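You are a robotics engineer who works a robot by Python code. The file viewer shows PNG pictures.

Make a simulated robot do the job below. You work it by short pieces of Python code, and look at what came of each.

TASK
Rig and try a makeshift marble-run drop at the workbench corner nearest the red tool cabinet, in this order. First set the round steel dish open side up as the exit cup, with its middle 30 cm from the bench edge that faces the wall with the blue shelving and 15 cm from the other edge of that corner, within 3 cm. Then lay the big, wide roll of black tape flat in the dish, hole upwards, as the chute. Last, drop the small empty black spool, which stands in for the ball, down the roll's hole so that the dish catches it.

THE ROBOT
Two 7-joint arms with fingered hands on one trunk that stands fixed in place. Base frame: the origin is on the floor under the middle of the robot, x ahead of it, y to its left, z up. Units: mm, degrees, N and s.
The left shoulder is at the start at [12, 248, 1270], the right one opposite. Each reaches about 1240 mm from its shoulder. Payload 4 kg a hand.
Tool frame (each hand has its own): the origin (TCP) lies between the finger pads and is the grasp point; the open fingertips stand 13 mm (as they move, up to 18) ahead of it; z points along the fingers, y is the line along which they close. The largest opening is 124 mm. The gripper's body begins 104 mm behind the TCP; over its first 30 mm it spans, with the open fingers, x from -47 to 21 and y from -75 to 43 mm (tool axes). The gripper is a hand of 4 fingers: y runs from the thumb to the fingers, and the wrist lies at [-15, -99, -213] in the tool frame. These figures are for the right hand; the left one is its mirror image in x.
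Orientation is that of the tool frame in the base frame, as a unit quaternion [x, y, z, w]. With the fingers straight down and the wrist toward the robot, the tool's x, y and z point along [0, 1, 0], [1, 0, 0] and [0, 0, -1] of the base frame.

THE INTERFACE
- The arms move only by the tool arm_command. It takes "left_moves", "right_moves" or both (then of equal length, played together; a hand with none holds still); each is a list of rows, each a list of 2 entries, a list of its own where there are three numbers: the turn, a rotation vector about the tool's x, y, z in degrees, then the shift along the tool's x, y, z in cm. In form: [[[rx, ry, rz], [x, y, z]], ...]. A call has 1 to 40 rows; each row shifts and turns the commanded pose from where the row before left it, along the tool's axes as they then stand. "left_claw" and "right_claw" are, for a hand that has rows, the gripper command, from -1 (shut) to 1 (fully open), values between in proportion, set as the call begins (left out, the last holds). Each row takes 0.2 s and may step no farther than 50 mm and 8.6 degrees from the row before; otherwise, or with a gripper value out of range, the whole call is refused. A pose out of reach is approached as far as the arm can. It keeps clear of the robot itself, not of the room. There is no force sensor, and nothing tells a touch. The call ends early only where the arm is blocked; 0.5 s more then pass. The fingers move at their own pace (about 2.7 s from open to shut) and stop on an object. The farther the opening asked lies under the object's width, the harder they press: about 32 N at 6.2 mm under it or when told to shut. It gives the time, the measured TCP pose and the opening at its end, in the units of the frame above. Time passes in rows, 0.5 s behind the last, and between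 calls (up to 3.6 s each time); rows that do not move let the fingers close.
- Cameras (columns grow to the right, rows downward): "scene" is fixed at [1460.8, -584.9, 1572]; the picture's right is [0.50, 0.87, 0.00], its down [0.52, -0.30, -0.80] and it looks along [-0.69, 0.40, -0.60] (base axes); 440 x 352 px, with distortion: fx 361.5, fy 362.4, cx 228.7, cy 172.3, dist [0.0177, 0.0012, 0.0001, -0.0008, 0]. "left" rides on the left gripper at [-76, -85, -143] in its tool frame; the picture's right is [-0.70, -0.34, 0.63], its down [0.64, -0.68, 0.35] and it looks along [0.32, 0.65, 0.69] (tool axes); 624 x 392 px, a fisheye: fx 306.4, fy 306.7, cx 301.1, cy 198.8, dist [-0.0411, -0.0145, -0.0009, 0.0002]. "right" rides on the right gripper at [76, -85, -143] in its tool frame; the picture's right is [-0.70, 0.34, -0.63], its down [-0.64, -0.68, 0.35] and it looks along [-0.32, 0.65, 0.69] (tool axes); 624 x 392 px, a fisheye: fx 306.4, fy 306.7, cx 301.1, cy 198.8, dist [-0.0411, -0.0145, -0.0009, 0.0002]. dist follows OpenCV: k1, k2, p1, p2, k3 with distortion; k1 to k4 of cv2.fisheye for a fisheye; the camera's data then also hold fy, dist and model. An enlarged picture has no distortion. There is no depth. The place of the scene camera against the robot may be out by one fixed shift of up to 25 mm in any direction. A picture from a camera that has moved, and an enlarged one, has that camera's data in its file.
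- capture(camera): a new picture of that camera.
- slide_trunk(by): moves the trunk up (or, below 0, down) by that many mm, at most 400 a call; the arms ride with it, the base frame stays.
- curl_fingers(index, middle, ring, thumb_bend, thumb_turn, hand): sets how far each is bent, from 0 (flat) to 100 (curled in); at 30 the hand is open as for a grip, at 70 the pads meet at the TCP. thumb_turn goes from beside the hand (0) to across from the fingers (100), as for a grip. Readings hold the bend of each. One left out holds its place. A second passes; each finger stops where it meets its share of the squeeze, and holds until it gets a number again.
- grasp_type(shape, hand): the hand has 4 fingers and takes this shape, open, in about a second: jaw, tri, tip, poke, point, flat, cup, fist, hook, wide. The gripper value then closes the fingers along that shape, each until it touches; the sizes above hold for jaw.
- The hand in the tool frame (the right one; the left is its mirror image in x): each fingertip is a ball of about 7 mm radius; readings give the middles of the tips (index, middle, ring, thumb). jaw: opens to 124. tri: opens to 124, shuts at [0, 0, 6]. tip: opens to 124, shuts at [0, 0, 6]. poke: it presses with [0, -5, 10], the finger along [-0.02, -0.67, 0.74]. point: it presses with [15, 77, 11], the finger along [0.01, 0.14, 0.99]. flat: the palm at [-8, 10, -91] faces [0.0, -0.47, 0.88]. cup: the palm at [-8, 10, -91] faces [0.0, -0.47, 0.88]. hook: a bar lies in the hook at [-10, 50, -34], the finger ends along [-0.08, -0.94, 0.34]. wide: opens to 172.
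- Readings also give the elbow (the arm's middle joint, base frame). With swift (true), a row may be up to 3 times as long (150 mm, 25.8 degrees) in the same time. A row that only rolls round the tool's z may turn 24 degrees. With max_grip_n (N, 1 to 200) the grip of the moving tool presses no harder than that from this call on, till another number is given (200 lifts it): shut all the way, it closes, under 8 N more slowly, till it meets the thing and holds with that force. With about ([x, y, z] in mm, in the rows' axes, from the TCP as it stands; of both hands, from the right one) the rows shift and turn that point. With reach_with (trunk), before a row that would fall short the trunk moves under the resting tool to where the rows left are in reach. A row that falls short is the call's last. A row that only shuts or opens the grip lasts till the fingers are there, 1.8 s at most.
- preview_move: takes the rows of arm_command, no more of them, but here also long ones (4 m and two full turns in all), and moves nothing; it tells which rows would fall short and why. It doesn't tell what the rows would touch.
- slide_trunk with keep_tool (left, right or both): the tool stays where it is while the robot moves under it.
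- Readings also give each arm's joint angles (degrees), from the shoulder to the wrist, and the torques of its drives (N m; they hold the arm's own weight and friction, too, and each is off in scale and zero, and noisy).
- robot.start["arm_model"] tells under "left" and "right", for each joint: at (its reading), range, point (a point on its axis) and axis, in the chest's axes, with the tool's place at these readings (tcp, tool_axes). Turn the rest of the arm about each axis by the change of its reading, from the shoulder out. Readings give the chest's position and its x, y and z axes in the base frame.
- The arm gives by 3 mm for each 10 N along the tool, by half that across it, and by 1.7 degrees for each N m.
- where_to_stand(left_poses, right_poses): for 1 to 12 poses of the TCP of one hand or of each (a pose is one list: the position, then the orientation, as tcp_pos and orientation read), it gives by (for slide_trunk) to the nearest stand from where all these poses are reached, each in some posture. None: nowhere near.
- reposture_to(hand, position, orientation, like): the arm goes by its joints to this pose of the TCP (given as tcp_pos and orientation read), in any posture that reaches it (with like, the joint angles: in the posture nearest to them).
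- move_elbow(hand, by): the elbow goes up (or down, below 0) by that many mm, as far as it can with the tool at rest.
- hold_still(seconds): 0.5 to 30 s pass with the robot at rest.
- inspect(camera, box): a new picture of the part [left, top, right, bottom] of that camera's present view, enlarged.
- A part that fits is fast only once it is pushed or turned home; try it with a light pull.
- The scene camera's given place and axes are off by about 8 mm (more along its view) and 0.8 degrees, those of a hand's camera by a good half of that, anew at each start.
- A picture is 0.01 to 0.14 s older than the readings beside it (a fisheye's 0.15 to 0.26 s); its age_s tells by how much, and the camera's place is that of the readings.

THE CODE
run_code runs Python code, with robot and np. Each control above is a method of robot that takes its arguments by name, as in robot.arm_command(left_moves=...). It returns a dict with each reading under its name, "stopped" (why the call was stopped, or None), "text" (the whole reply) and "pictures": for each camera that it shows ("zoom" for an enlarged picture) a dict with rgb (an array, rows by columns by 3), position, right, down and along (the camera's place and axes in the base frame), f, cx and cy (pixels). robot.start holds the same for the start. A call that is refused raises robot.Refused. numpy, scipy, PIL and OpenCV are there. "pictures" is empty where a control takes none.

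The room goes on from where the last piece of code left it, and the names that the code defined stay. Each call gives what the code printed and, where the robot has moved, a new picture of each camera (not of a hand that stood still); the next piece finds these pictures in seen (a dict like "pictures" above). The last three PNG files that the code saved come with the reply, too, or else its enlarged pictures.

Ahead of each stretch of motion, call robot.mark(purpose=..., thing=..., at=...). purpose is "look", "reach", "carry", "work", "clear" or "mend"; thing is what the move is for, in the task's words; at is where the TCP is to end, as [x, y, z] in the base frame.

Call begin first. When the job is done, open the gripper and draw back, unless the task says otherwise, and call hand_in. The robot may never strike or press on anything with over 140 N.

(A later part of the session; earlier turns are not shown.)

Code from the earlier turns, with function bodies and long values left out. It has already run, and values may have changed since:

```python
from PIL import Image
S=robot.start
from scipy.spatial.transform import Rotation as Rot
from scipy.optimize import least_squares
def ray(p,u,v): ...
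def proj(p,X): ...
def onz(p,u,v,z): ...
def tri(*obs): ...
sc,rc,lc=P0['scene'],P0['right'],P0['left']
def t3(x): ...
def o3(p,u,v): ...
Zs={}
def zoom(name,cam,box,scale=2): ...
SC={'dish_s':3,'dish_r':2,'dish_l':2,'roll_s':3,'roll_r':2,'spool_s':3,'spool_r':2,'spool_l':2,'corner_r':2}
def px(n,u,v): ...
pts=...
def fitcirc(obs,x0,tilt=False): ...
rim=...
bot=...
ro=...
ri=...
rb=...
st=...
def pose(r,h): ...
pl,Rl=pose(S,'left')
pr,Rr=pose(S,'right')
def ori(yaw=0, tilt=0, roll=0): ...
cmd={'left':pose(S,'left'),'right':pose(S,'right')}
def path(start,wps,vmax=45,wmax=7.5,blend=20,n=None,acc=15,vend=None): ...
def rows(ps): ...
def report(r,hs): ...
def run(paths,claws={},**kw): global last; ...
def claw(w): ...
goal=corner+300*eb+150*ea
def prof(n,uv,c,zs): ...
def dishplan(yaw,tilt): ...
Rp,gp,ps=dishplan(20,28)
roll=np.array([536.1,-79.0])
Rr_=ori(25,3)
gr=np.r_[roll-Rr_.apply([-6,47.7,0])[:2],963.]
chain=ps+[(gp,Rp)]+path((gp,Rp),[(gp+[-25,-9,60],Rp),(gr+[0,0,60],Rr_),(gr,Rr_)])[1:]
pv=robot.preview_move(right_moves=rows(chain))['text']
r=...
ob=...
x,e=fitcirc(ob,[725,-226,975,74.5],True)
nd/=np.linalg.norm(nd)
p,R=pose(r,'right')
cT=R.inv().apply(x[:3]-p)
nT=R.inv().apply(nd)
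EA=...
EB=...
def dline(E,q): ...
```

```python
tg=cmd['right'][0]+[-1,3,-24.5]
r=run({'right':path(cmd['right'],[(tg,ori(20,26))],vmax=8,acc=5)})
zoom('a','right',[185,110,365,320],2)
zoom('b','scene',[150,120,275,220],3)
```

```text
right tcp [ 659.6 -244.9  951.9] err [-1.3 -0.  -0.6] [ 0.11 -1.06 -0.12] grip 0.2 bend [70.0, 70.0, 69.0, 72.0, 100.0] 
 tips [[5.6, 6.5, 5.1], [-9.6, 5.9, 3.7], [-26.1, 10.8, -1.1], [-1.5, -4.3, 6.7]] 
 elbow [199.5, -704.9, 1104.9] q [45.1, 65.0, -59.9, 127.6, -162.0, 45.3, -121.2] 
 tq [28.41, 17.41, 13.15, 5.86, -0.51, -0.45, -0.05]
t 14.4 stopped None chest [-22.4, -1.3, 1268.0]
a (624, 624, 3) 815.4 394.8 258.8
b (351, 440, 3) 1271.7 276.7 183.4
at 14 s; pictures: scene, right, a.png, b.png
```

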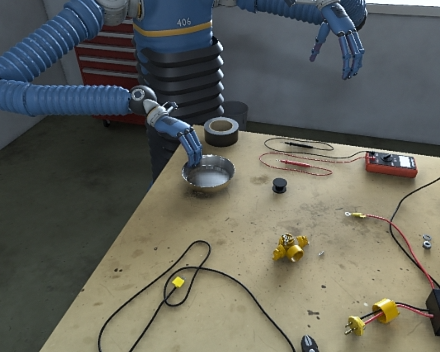

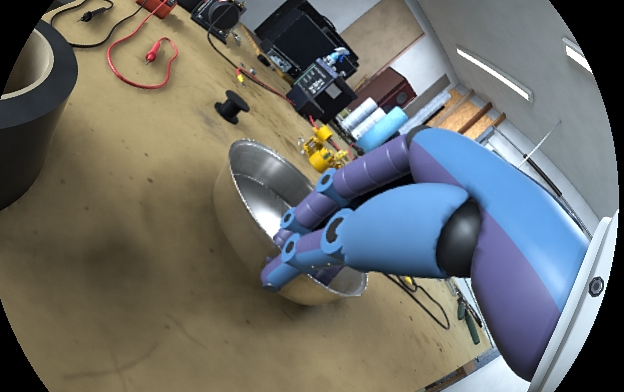

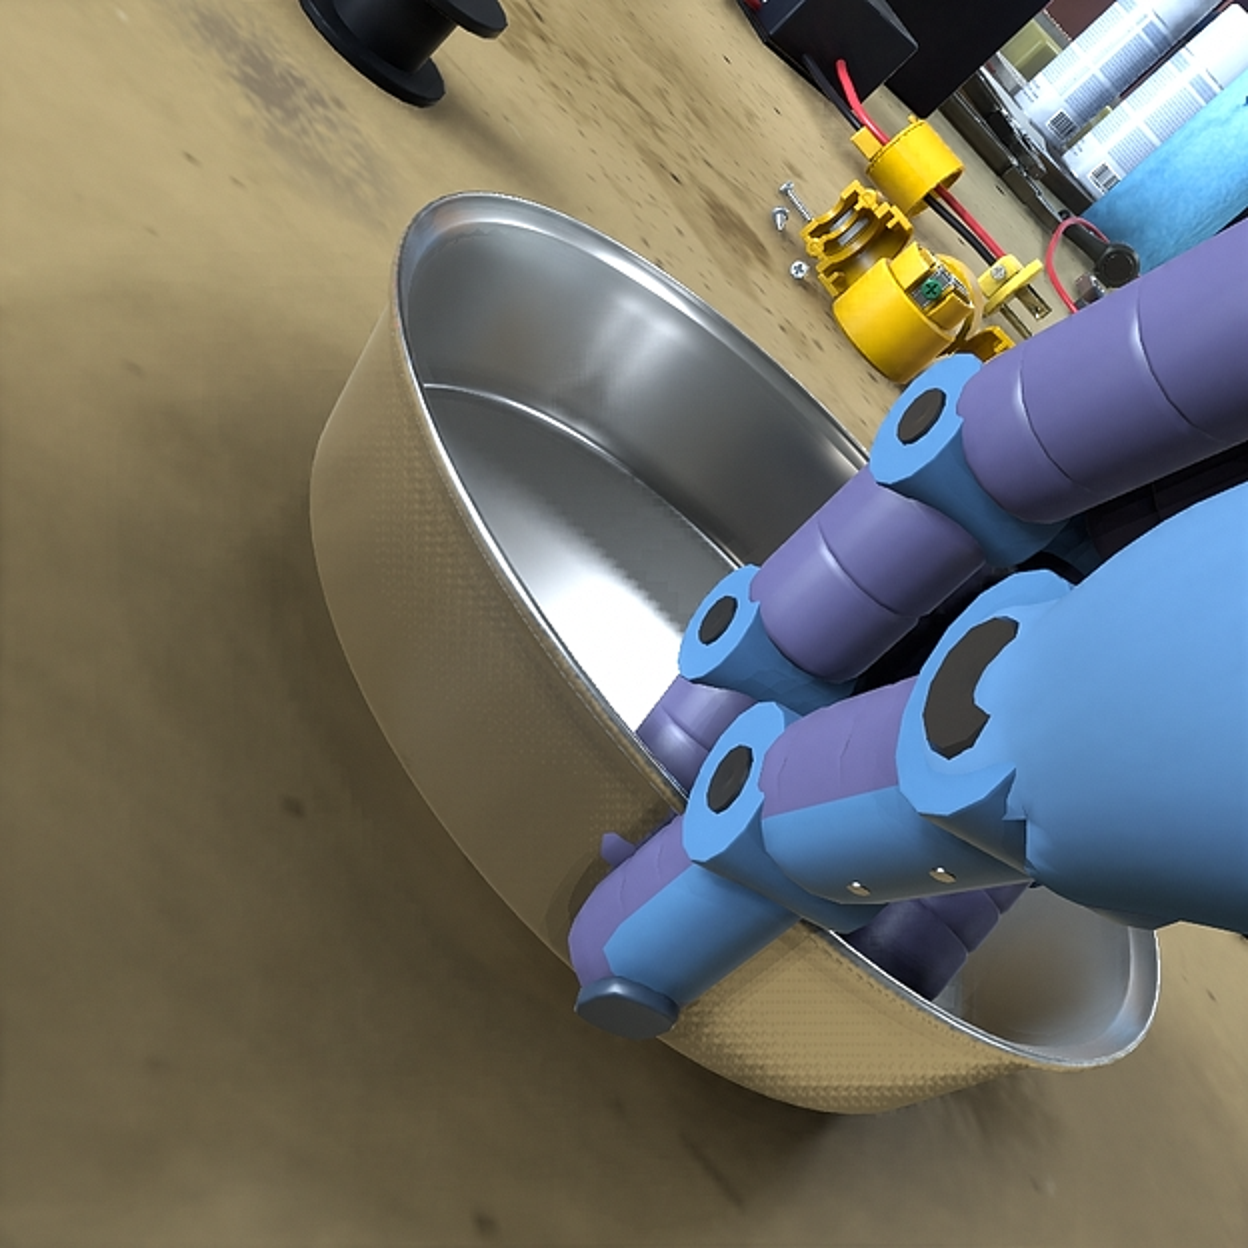

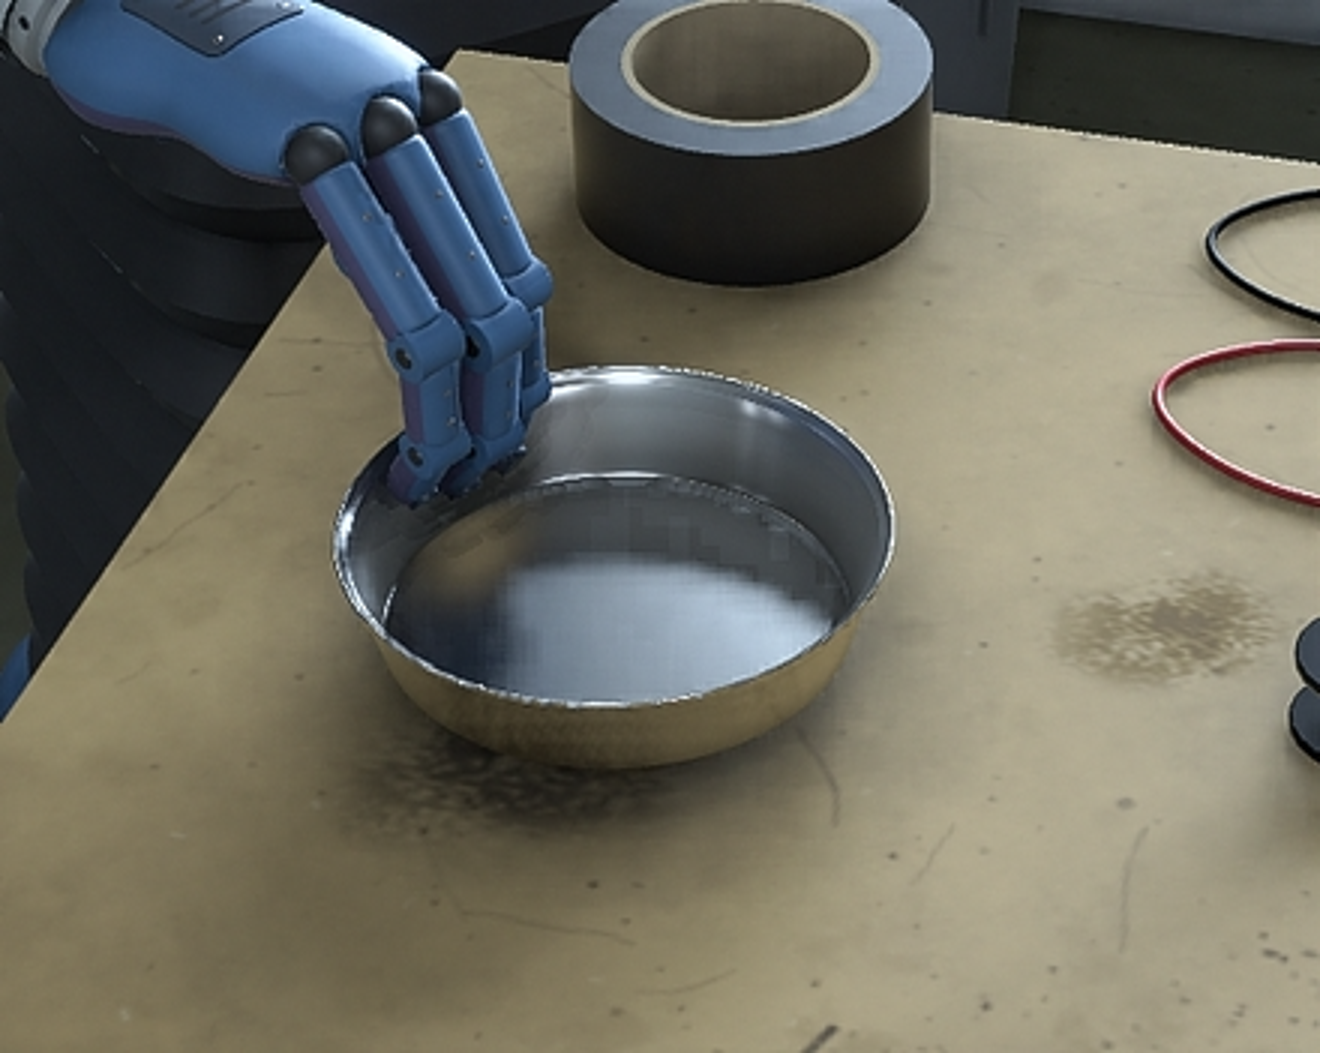

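```python
ob={'a':[(475,191),(420,215),(392,280),(410,385),(460,510),(540,630),(620,732),(680,797),(850,945),(950,1022),(1080,1067),(1145,1030),(1160,970),(560,215),(660,272),(760,350),(860,447)],
'b':[(630,365),(750,383),(840,430),(885,485),(896,530),(865,605),(780,668),(690,700),(590,708),(470,688),(380,635),(333,540),(360,470)]}
x,e=fitcirc(ob,[725,-226,960,74.5],True); print(x.tolist(),e)
nd=np.array([x[4],x[5],1]);nd/=np.linalg.norm(nd); print(np.degrees(np.arccos(nd[2])),np.degrees(np.arctan2(nd[1],nd[0])))
for k in 'ab':
    Rr=[ray(Zs[k],*px(k,u,v)) for u,v in ob[k]]
    def res(x):
        n=np.array([x[3],x[4],1.]);return [np.linalg.norm(o+d*((x[:3]-o)@n/(d@n))-x[:3])-74.6 for o,d in Rr]
    s=least_squares(res,[725,-226,960,0,0]);print(k,s.x.round(3).tolist(),np.std(s.fun))
```

```text
[722.727, -227.341, 960.306, 75.556, 0.02, 0.02] 1.74
1.620137424565442 45.0
a [719.756, -229.412, 961.445, 0.018, 0.02] 0.5643176177945914
b [726.425, -226.64, 962.578, 0.013, -0.007] 0.29187664752681125
at 14 s; pictures: none, as the robot has not moved
```

```python
Rr_=ori(25,3); gr=np.r_[roll-Rr_.apply([-6,46.5,0])[:2],962.]
p0,Rn=cmd['right']
up=p0+[-14,-5,50]
robot.mark(purpose='clear',thing='round steel dish',at=up.round().tolist())
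r=run({'right':[cmd['right']]*2},{'right':claw(42)})
ps=path(cmd['right'],[(up,ori(20,23)),(gr+[40,-35,70],ori(24,7)),(gr+[0,0,45],Rr_)],vmax=40,acc=12,blend=14)
print(np.array([q[0] for q in ps]).round())
pv=robot.preview_move(right_moves=rows(ps))['text']; print(pv)
if pv.startswith('every'):
    robot.mark(purpose='reach',thing='roll of black tape',at=gr.round().tolist())
    r=run({'right':ps})
    zoom('a','right',[165,130,365,350],2)
    zoom('b','scene',[160,100,280,200],3)
```

```text
right tcp [ 659.9 -244.6  949.3] err [-1.   0.3 -3.2] [-0.12 -0.32 -0.07] grip 41.4 bend [57.0, 57.0, 56.0, 57.0, 100.0] 
 tips [[7.8, 28.1, 4.6], [-8.6, 28.7, 4.7], [-24.8, 30.6, 0.0], [0.2, -27.3, 6.8]] 
 elbow [201.5, -709.1, 1108.2] q [45.5, 65.0, -60.2, 127.4, -161.0, 45.6, -121.8] 
 tq [29.56, 17.91, 13.82, 6.09, -0.61, -0.43, -0.05]
t 16.2 stopped None chest [-22.0, -1.2, 1268.0]
[[ 661. -245.  952.]
 [ 658. -246.  962.]
 [ 653. -248.  981.]
 [ 639. -241. 1003.]
 [ 613. -215. 1011.]
 [ 587. -187. 1018.]
 [ 561. -159. 1025.]
 [ 534. -132. 1029.]
 [ 512. -111. 1020.]
 [ 498.  -99. 1011.]
 [ 491.  -93. 1007.]]
every row is in reach
right fingertips at the last pose, as now bent (base frame): [[512.0, -75.0, 1000.0], [519.0, -90.0, 1000.0], [528.0, -104.0, 1005.0], [465.0, -106.0, 994.0]]
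right tcp [ 490.7  -93.4 1003.2] err [-0.8 -0.2 -3.8] [-0.06 -0.5   0.25] grip 41.4 bend [57.0, 57.0, 56.0, 57.0, 100.0] 
 tips [[7.8, 28.1, 4.6], [-8.6, 28.7, 4.7], [-24.9, 29.2, -0.4], [0.3, -28.5, 6.4]] 
 elbow [337.3, -615.5, 1090.5] q [59.6, 48.7, -65.9, 142.4, -138.2, 85.3, -121.1] 
 tq [33.48, 8.25, 11.45, 4.03, -0.68, -0.33, -0.11]
t 19.1 stopped None chest [-21.9, -0.8, 1267.8]
a (624, 624, 3) 736.5 424.0 182.8
b (351, 440, 3) 1271.7 250.3 253.4
at 19 s; pictures: scene, right, a.png, b.png
```

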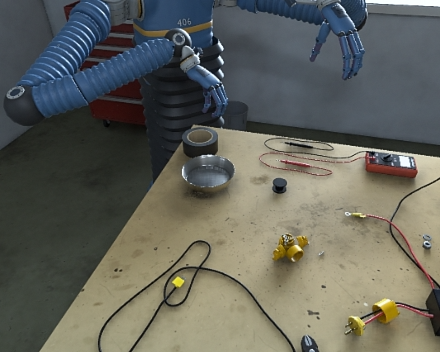

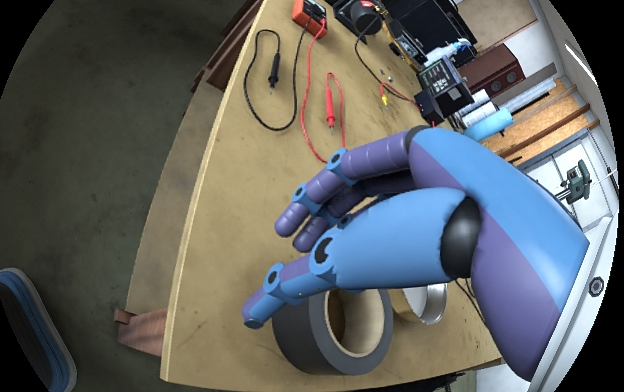

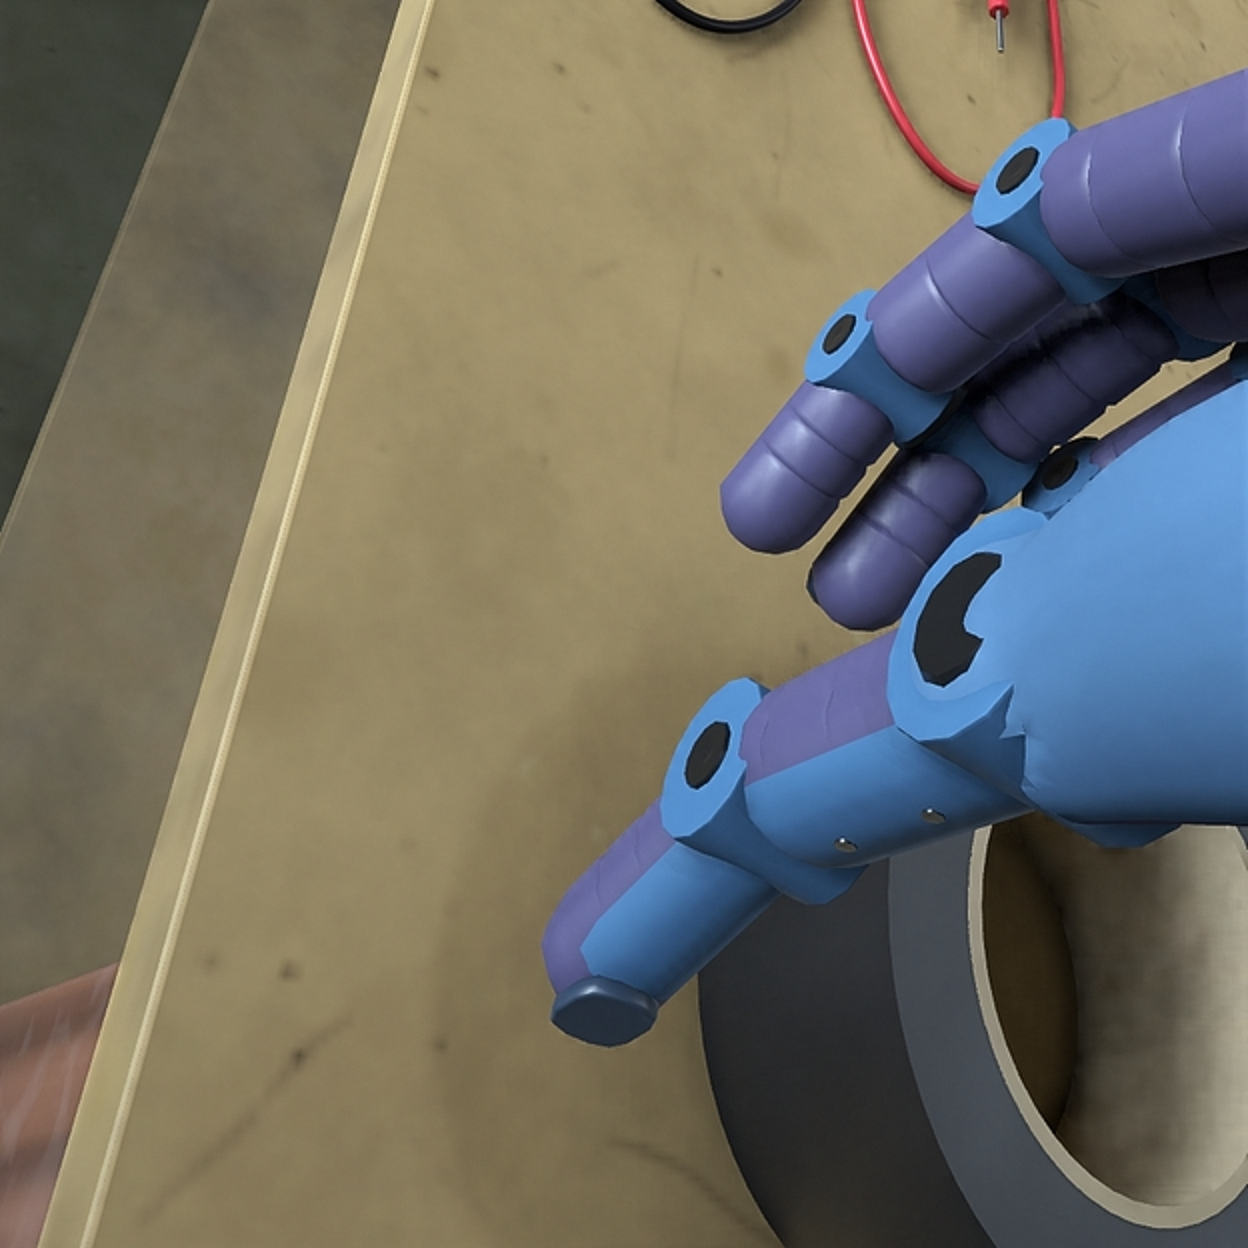

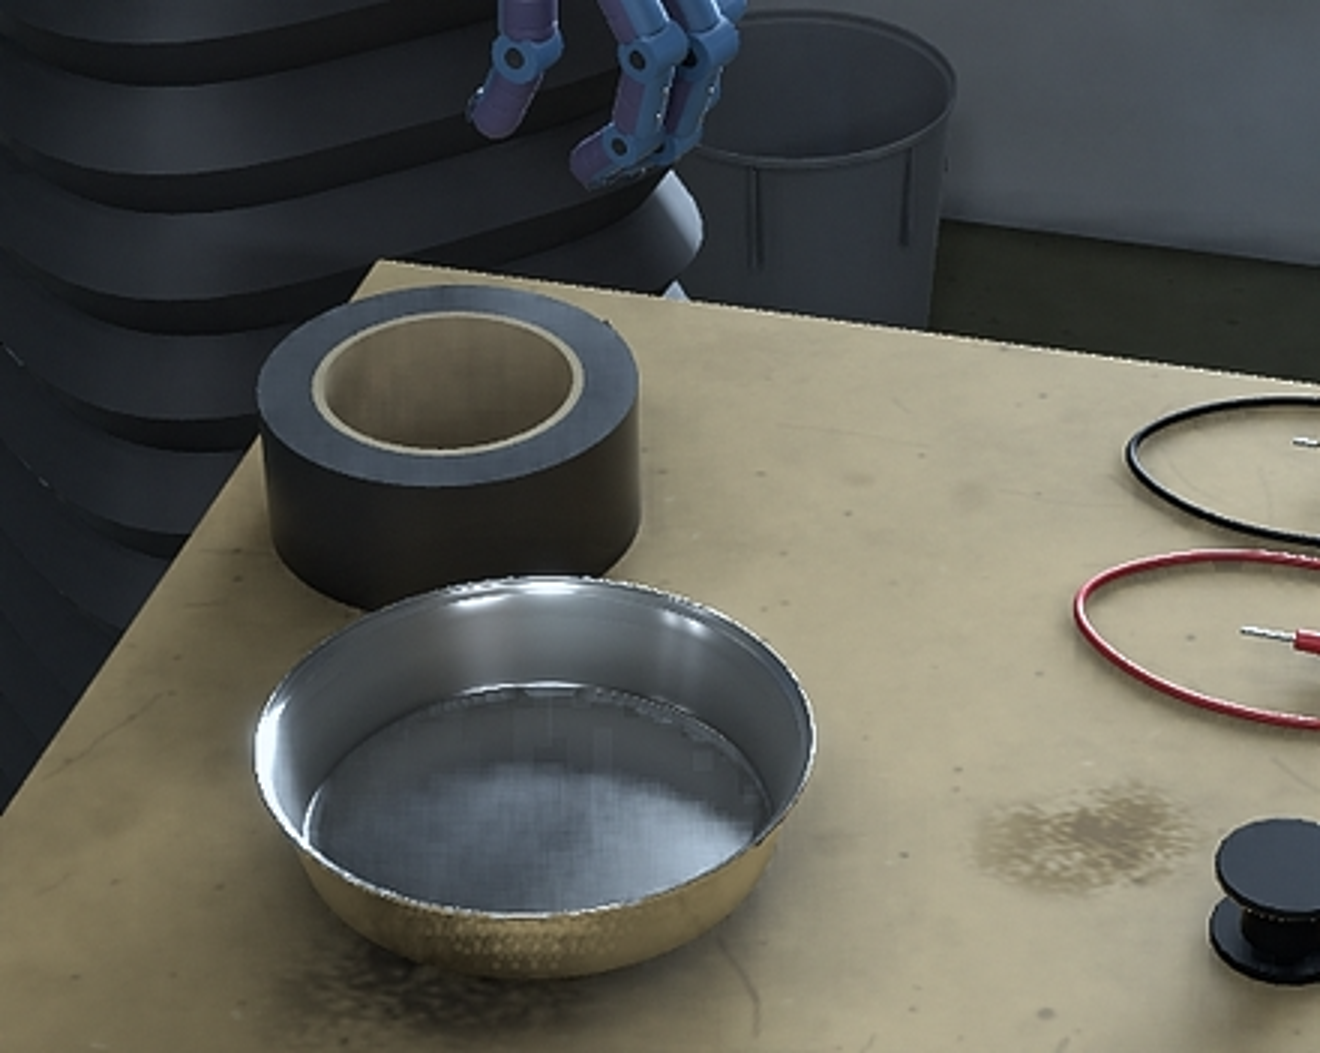

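```python
SC.update(c=2,d=2)
zoom('c','right',[255,255,465,392],2)
zoom('d','left',[560,150,624,330],2)
Image.fromarray(robot.capture(camera='scene')['pictures']['scene']['rgb']).resize((1320,1056),Image.LANCZOS).save('sc.png')
def fit1(k,pts,x0,r=None,z=None):
    Rr=[ray(Zs[k],*px(k,u,v)) for u,v in pts]
    def res(x):
        zz=z if z is not None else x[2]; rr=r if r is not None else x[2]
        return [np.linalg.norm((o+d*(zz-o[2])/d[2])[:2]-x[:2])-rr for o,d in Rr]
    s=least_squares(res,x0);return s.x.round(1),np.std(s.fun).round(2)
rob=[(258,392),(300,326),(380,293),(460,285),(560,301),(620,338),(640,385),(600,447),(520,479),(440,487),(340,471),(280,437)]
dib=[(545,575),(660,590),(760,642),(805,700),(817,745),(790,815),(700,882),(610,908),(520,917),(400,899),(300,847),(252,755),(290,672),(400,601)]
print('roll',fit1('b',rob,[545,-155,57],z=968.5),fit1('b',rob,[545,-155,968],r=57.7))
print('dish',fit1('b',dib,[725,-226,74],z=961.5),fit1('b',dib,[725,-226,961],r=74.6))
print('roll before',fit1('roll_s',ro['roll_s'],[545,-155,57],z=968.5),fit1('roll_r',ro['roll_r'],[545,-155,57],z=968.5))
```

```text
c (624, 624, 3) 669.5 121.0 -47.0
d (624, 624, 3) 145.5 311.8 311.8
roll (array([ 562.2, -170.1,   57.8]), np.float64(0.68)) (array([ 564.4, -171.1,  970. ]), np.float64(0.68))
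dish (array([ 725.3, -226.1,   75.4]), np.float64(0.66)) (array([ 732.8, -229.8,  967.7]), np.float64(0.65))
roll before (array([537.1, -79.4,  57.7]), np.float64(0.43)) (array([535.9, -79.3,  57.5]), np.float64(0.42))
at 19 s; pictures: c.png, d.png, sc.png
```

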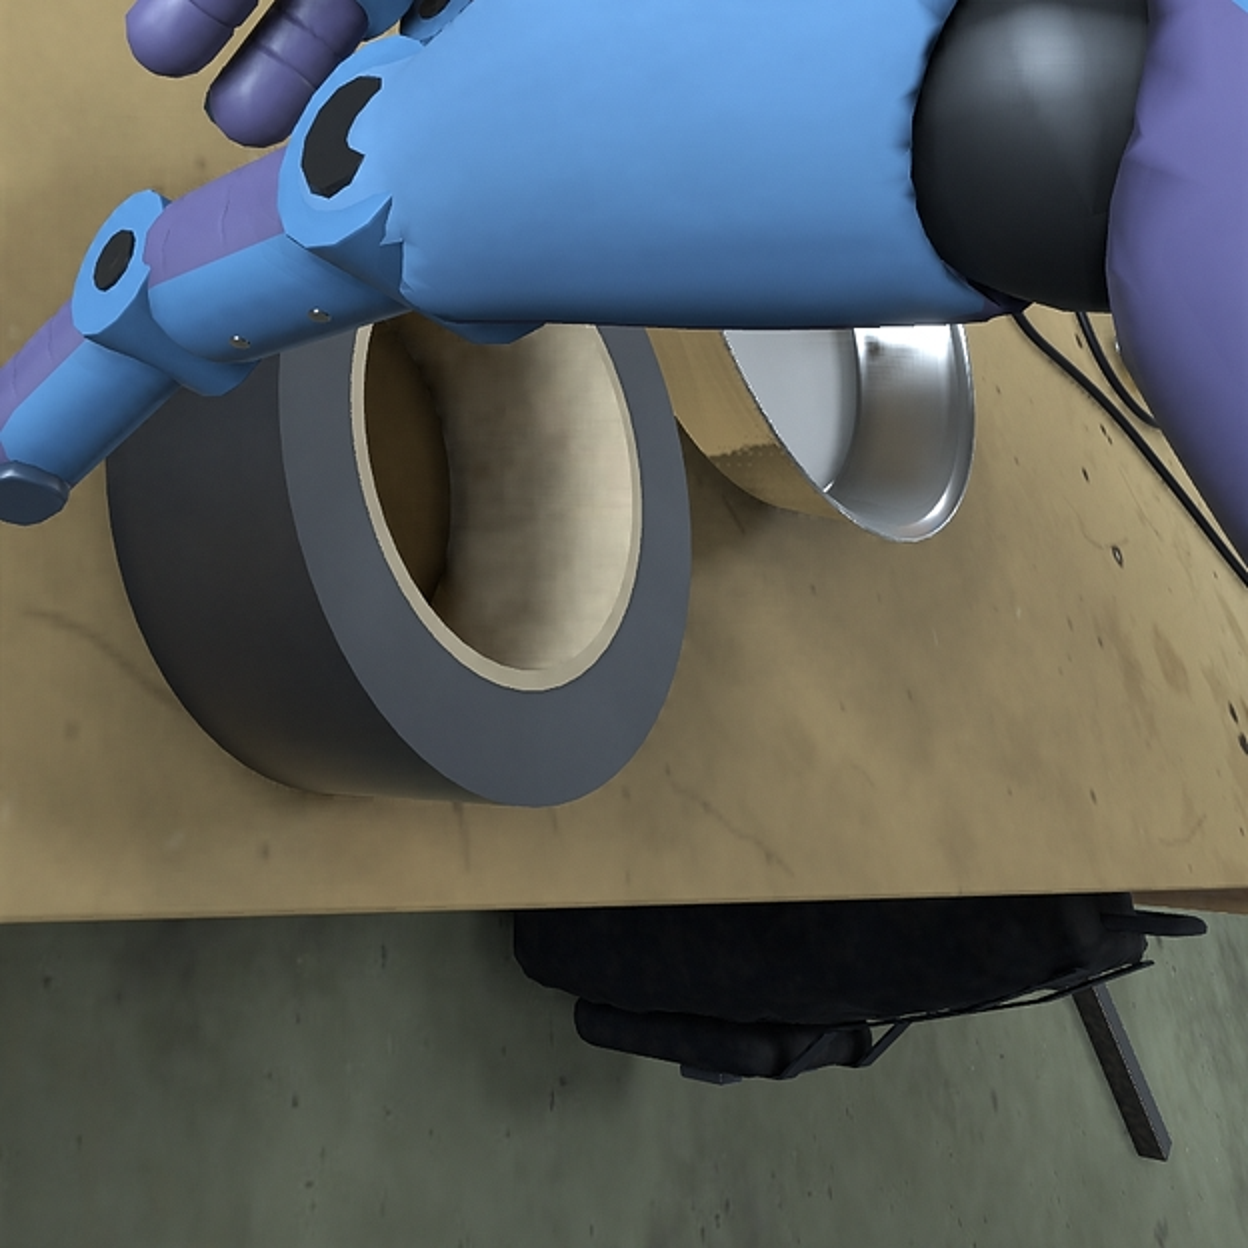

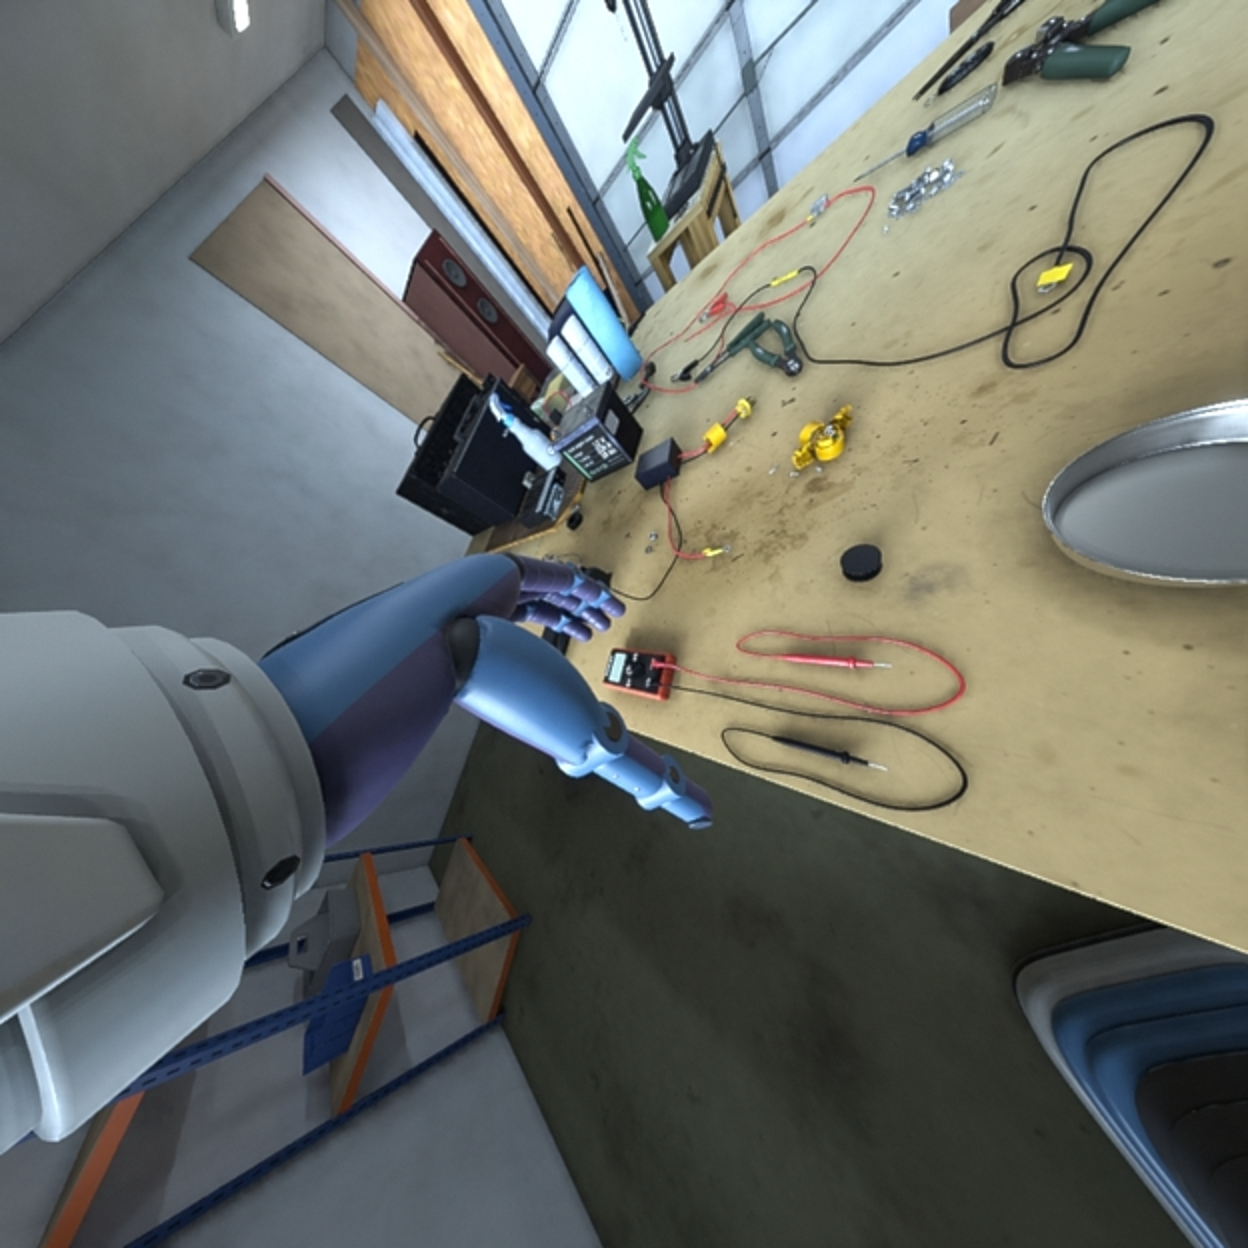

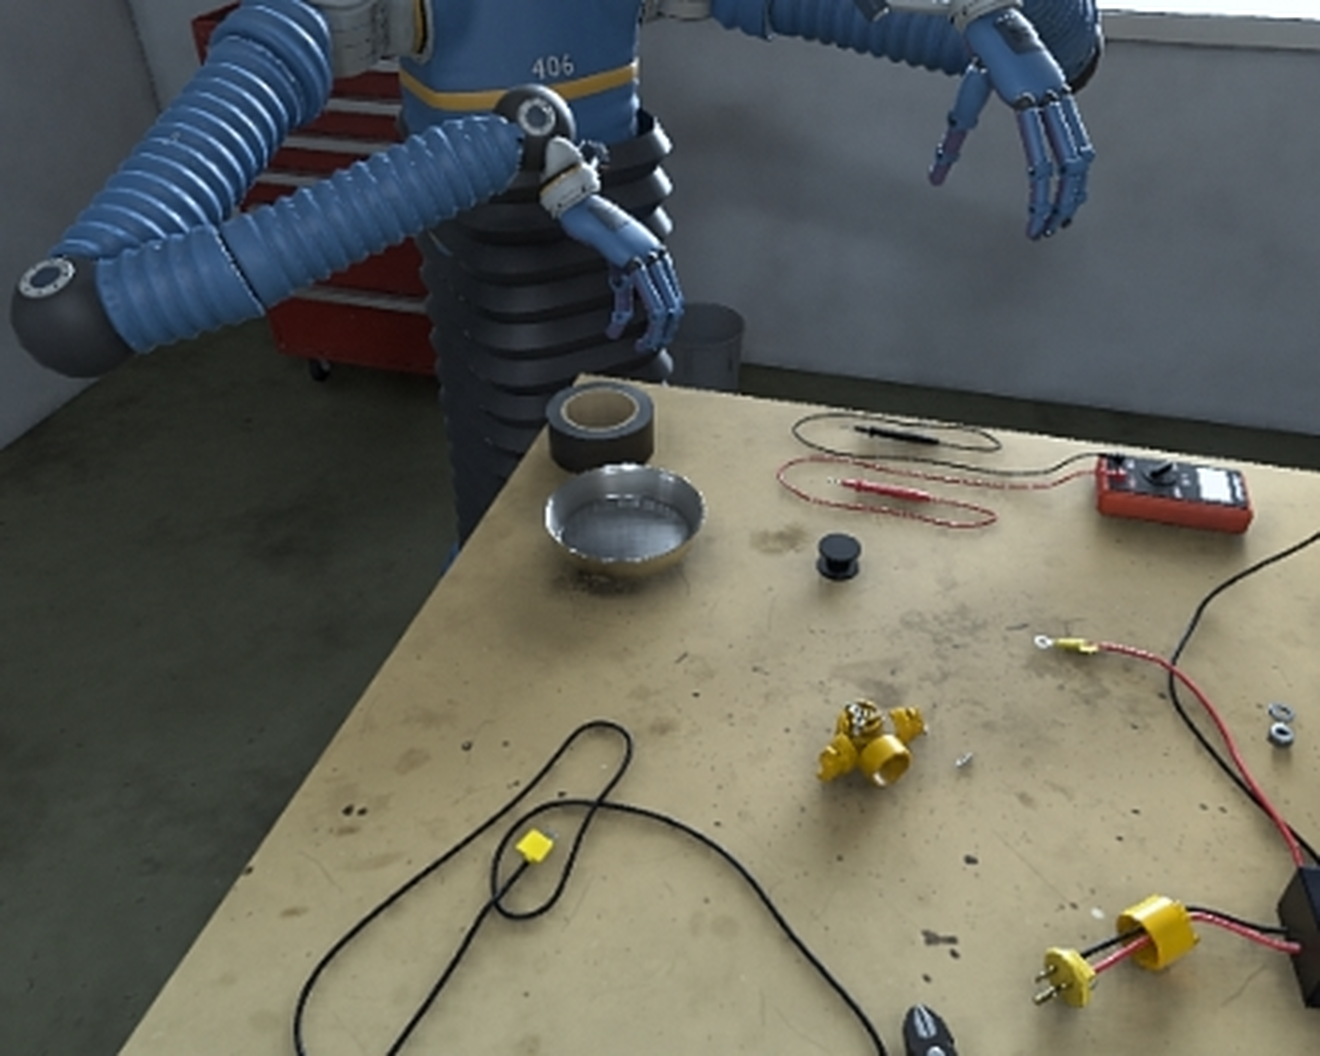

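```python
p,R=pose(r,'right'); T=p+R.apply(r['right_fingertips'])
print('scene proj',((proj(Zs['b'],T)+.5)*3-.5).round()); print('hand proj',((proj(Zs['a'],T)+.5)*2-.5).round())
def ontool(k,uv,x):
    o,d=ray(Zs[k],*px(k,*uv)); o=R.inv().apply(o-p); d=R.inv().apply(d); return (o+d*(x-o[0])/d[0]).round(1)
print('thumb ip',ontool('a',(707,755),12),ontool('b',(513,60),-8),'tip',ontool('a',(608,952),0.3),ontool('b',(494,116),0.3))
print('th mcp',ontool('a',(950,620),18))
print('ix dip',ontool('a',(838,333),19),'tip',ontool('a',(775,500),7.8),'mid tip',ontool('a',(862,580),-8.6))
print('ring dip',ontool('b',(621,146),-36),'tip',ontool('b',(590,166),-25),'pip',ontool('b',(636,60),-42))
roc=[(279,400),(295,530),(345,660),(420,762),(480,797),(540,807),(610,778),(670,690),(692,570),(680,440),(652,340)]
print('roll hand',fit1('c',roc,[560,-170,57],z=968.5),fit1('c',roc,[560,-170,968],r=57.7))
dic=[(725,335),(770,420),(830,500),(905,542),(950,515),(975,420),(965,330)]
print('dish hand',fit1('c',dic,[725,-226,961],r=74.8))
```

```text
scene proj [[648. 145.]
 [619. 166.]
 [588. 172.]
 [493. 121.]]
hand proj [[793. 484.]
 [878. 554.]
 [984. 612.]
 [649. 902.]]
thumb ip [ 12.  -21.1 -14.6] [ -8.  -10.7 -22.1] tip [  0.3 -34.2  10.5] [  0.3 -27.6   4.4]
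th mcp [ 18.  -20.1 -56.6]
ix dip [ 19.   38.6 -11.7] tip [ 7.8 26.2  7.5] mid tip [-8.6 24.5  6. ]
ring dip [-36.   51.7 -19.3] tip [-25.   30.4  -2.8] pip [-42.   64.4 -52.5]
roll hand (array([ 562.5, -176.3,   59.7]), np.float64(0.32)) (array([ 556. , -172.6,  974.3]), np.float64(0.31))
dish hand (array([ 714.7, -224.9,  971.9]), np.float64(0.41))
at 19 s; pictures: none, as the robot has not moved
```

```python
Zs['a1'],Zs['b1'],Zs['c1']=Zs['a'],Zs['b'],Zs['c']; SC.update(a1=2,b1=3,c1=2)
camof={'dish_s':'s','roll_s':'s','spool_s':'s','hl_s':'s','hr_s':'s','b1':'s','dish_s2':'s','dish_r':'r','roll_r':'r','spool_r':'r','corner_r':'r','dish_r2':'r','a1':'r','c1':'r','dish_l':'l','spool_l':'l','hl_l':'l'}
def corr(p,d):
    M=np.array([p['right'],p['down'],p['along']]).T
    M2=M@Rot.from_rotvec(np.radians(d[3:])).as_matrix()
    q=dict(p); q['position']=np.array(p['position'])+M@d[:3]; q['right'],q['down'],q['along']=M2.T; return q
PT={k:v for k,v in pts.items() if k in('corner','spool','ringt','w1','d1','d2','w2','redtip')}
PT['redtip']=(0,pts['redtip'][1]+[('a1',1000,51),('b1',1242,631)])
PT['d6']=(1,[('dish_r2',216,760),('dish_r',271,654),('dish_l',474,761)])
PT['e1']=(1,[('roll_r',458,974),('a1',288,969)])
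PT['e2']=(1,[('roll_r',485,1016),('a1',298,1056)])
PT['e3']=(1,[('roll_r',431,362),('a1',433,72)])
PT['e4']=(1,[('roll_r',605,329),('a1',559,68)])
PT['e5']=(1,[('spool_s',146,795),('spool_r',1096,1176),('b1',1046,1014)])
PT['e6']=(1,[('dish_s2',50,326),('c1',1118,555)])
Tl=pl+Rl.apply(S['left_fingertips']); Tr=pr+Rr.apply(S['right_fingertips']) if False else pose(S,'right')[0]+pose(S,'right')[1].apply(S['right_fingertips'])
KN=[('a1',T[0],(775,500),1.),('a1',T[1],(862,580),1.),('b1',T[3],(494,116),1.),('b1',T[2],(590,168),1.),('hl_s',Tl[3],(326,705),1.5),('hl_s',Tl[0],(712,925),1.5),('hl_l',Tl[0],(803,262),1.),('hl_l',Tl[1],(750,312),1.),('hl_l',Tl[2],(687,350),1.)]
CI=[('dish0',rim),('roll0o',ro),('roll0i',ri),('roll0b',rb),('spool',st),('roll1',{'b1':rob,'c1':roc}),('dish1',{'b1':dib,'c1':dic})]
names=list(PT)
x0=np.r_[np.zeros(18),921,48,57.7,37.7,74.6,1088,-372,964,0,0,536,-79,562,-172,725,-226,961,857,-72,948,19.5]
x0=np.r_[x0,np.concatenate([tri(*[(Zs[n],*px(n,u,v)) for n,u,v in PT[k][1]])[0] for k in names])]
def BA(x,verbose=False):
    D={'s':x[0:6],'r':x[6:12],'l':x[12:18]}
    C={n:corr(Zs[n],D[c]) for n,c in camof.items()}
    zb,h,Ro,Ri,Rd_=x[18:23]; out=[]
    out+=list(x[0:3]/10)+list(x[3:6]/.6)+list(x[6:9]/3)+list(x[9:12]/.4)+list(x[12:15]/3)+list(x[15:18]/.4)
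    up=np.array([0,0,1.])
    G={'dish0':(x[23:26],np.array([x[26],x[27],1]),Rd_),'roll0o':(np.r_[x[28:30],zb+h],up,Ro),'roll0i':(np.r_[x[28:30],zb+h],up,Ri),'roll0b':(np.r_[x[28:30],zb],up,Ro),'roll1':(np.r_[x[30:32],zb+h],up,Ro),'dish1':(x[32:35],up,Rd_),'spool':(x[35:38],up,x[38])}
    for nm,ob in CI:
        c,n,rad=G[nm]
        for k,l in ob.items():
            e=[]
            for u,v in l:
                o,d=ray(C[k],*px(k,u,v)); e.append(np.linalg.norm(o+d*((c-o)@n/(d@n))-c)-rad)
            out+=list(np.array(e)/1.5)
            if verbose: print(nm,k,np.round(np.sqrt(np.mean(np.square(e))),2))
    for i,k in enumerate(names):
        X=x[39+3*i:42+3*i]; es=[]
        if PT[k][0]: out.append((X[2]-zb)/.3)
        for n,u,v in PT[k][1]:
            o,d=ray(C[n],*px(n,u,v)); e=np.cross(X-o,d); out+=list(e/.8); es.append(np.linalg.norm(e).round(1))
        if verbose: print(k,X.round(1),es)
    for n,X,uv,s in KN:
        o,d=ray(C[n],*px(n,*uv)); e=np.cross(X-o,d); out+=list(e/s)
        if verbose: print(n,np.linalg.norm(e).round(1))
    return np.array(out)
sol=least_squares(BA,x0,loss='soft_l1',x_scale='jac',max_nfev=40); xb=sol.x; BA(xb,True)
np.set_printoptions(suppress=True)
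print(xb[:18].reshape(3,6).round(2)); print(xb[18:39].round(2))
```

```text
dish0 dish_s 0.65
dish0 dish_r 1.06
dish0 dish_l 1.49
dish0 dish_r2 0.46
roll0o roll_s 0.4
roll0o roll_r 0.65
roll0i roll_s 0.32
roll0i roll_r 0.35
roll0b roll_s 0.36
roll0b roll_r 0.28
spool spool_s 0.4
spool spool_r 0.54
spool spool_l 0.16
roll1 b1 0.88
roll1 c1 0.58
dish1 b1 0.67
dish1 c1 0.53
corner [ 413.7 -126.2  922. ] [np.float64(0.4), np.float64(0.4)]
spool [859.6 -75.7 946.5] [np.float64(0.4), np.float64(0.4), np.float64(0.7)]
ringt [ 999.3 -436.5  926.1] [np.float64(0.2), np.float64(0.2), np.float64(0.2)]
w1 [ 959.4 -371.9  922. ] [np.float64(0.2), np.float64(0.0), np.float64(0.2)]
d1 [ 967.7 -410.9  922. ] [np.float64(0.3), np.float64(0.2), np.float64(0.5)]
d2 [1117.2 -265.5  922. ] [np.float64(0.1), np.float64(0.4), np.float64(0.5)]
w2 [770.  -77.8 921.9] [np.float64(0.0), np.float64(0.0)]
redtip [748.5  -8.9 929.3] [np.float64(0.1), np.float64(0.2), np.float64(0.3), np.float64(0.2)]
d6 [1049.  -324.7  921.9] [np.float64(0.5), np.float64(0.4), np.float64(0.3)]
e1 [464.4 -97.8 921.9] [np.float64(0.6), np.float64(0.7)]
e2 [ 459.9 -108.1  921.9] [np.float64(0.6), np.float64(0.7)]
e3 [569.9  25.  921.9] [np.float64(0.5), np.float64(0.8)]
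e4 [600.6  19.9 921.9] [np.float64(0.5), np.float64(0.9)]
e5 [ 853.5 -147.8  921.9] [np.float64(0.0), np.float64(0.1), np.float64(0.2)]
e6 [ 887.8 -455.6  922.1] [np.float64(0.3), np.float64(1.0)]
a1 0.9
a1 1.4
b1 0.7
b1 0.8
hl_s 0.6
hl_s 0.6
hl_l 0.2
hl_l 0.6
hl_l 0.3
[[-4.25 -2.16 -7.83 -0.26  0.12  0.27]
 [ 3.63 -1.9   7.54 -0.21 -0.2   0.2 ]
 [-0.65  4.53 -1.75  0.65  0.01  0.04]]
[ 921.95   47.57   57.59   37.45   74.96 1090.68 -377.65  964.29   -0.
   -0.01  541.92  -83.34  565.38 -174.47  729.78 -231.43  963.81  859.76
  -75.81  946.72   19.76]
at 19 s; pictures: none, as the robot has not moved
```

```python
DC={'scene':xb[0:6],'right':xb[6:12],'left':xb[12:18]}
nm={'s':'scene','r':'right','l':'left'}
Zraw=dict(Zs)
for n,c in camof.items(): Zs[n]=corr(Zraw[n],DC[nm[c]])
def zoom(name,cam,box,scale=2):
    r_=robot.inspect(camera=cam,box=box); p=r_['pictures']['zoom']; Zraw[name]=p; Zs[name]=corr(p,DC[cam]); SC[name]=scale
    im=Image.fromarray(p['rgb']); im=im.resize((im.width*scale,im.height*scale),Image.BICUBIC); im.save(name+'.png'); return Zs[name]
zs_=[922,925,928,931,934,938]
for n,uv in [('dish_r2',(340,790)),('dish_r2',(450,905)),('dish_s',(630,960)),('dish_r',(520,925)),('dish_l',(560,680))]: print(n,prof(n,uv,xb[23:25],zs_))
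for n,uv in [('b1',(520,978)),('c1',(700,455)),('c1',(760,500))]: print(n,prof(n,uv,xb[32:34],zs_))
print(fitcirc(bot,[1090,-377,935,62]))
zoom('d','scene',[175,145,243,200],3)
zoom('c','right',[385,275,455,335],2)
```

```text
dish_r2 [52.4, 55.0, 57.7, 60.3, 62.9, 66.4]
dish_r2 [53.7, 56.1, 58.6, 61.0, 63.5, 66.8]
dish_s [57.2, 58.9, 60.6, 62.3, 64.0, 66.3]
dish_r [49.4, 52.8, 56.3, 59.9, 63.6, 68.5]
dish_l [48.9, 52.8, 56.7, 60.6, 64.5, 69.7]
b1 [50.2, 53.7, 57.2, 60.7, 64.1, 68.8]
c1 [55.3, 57.9, 60.7, 63.8, 67.2, 71.9]
c1 [62.2, 62.3, 62.9, 63.9, 65.4, 67.9]
(array([1090.563, -377.193,  935.095,   62.987]), np.float64(0.89))
at 19 s; pictures: d.png, c.png
```

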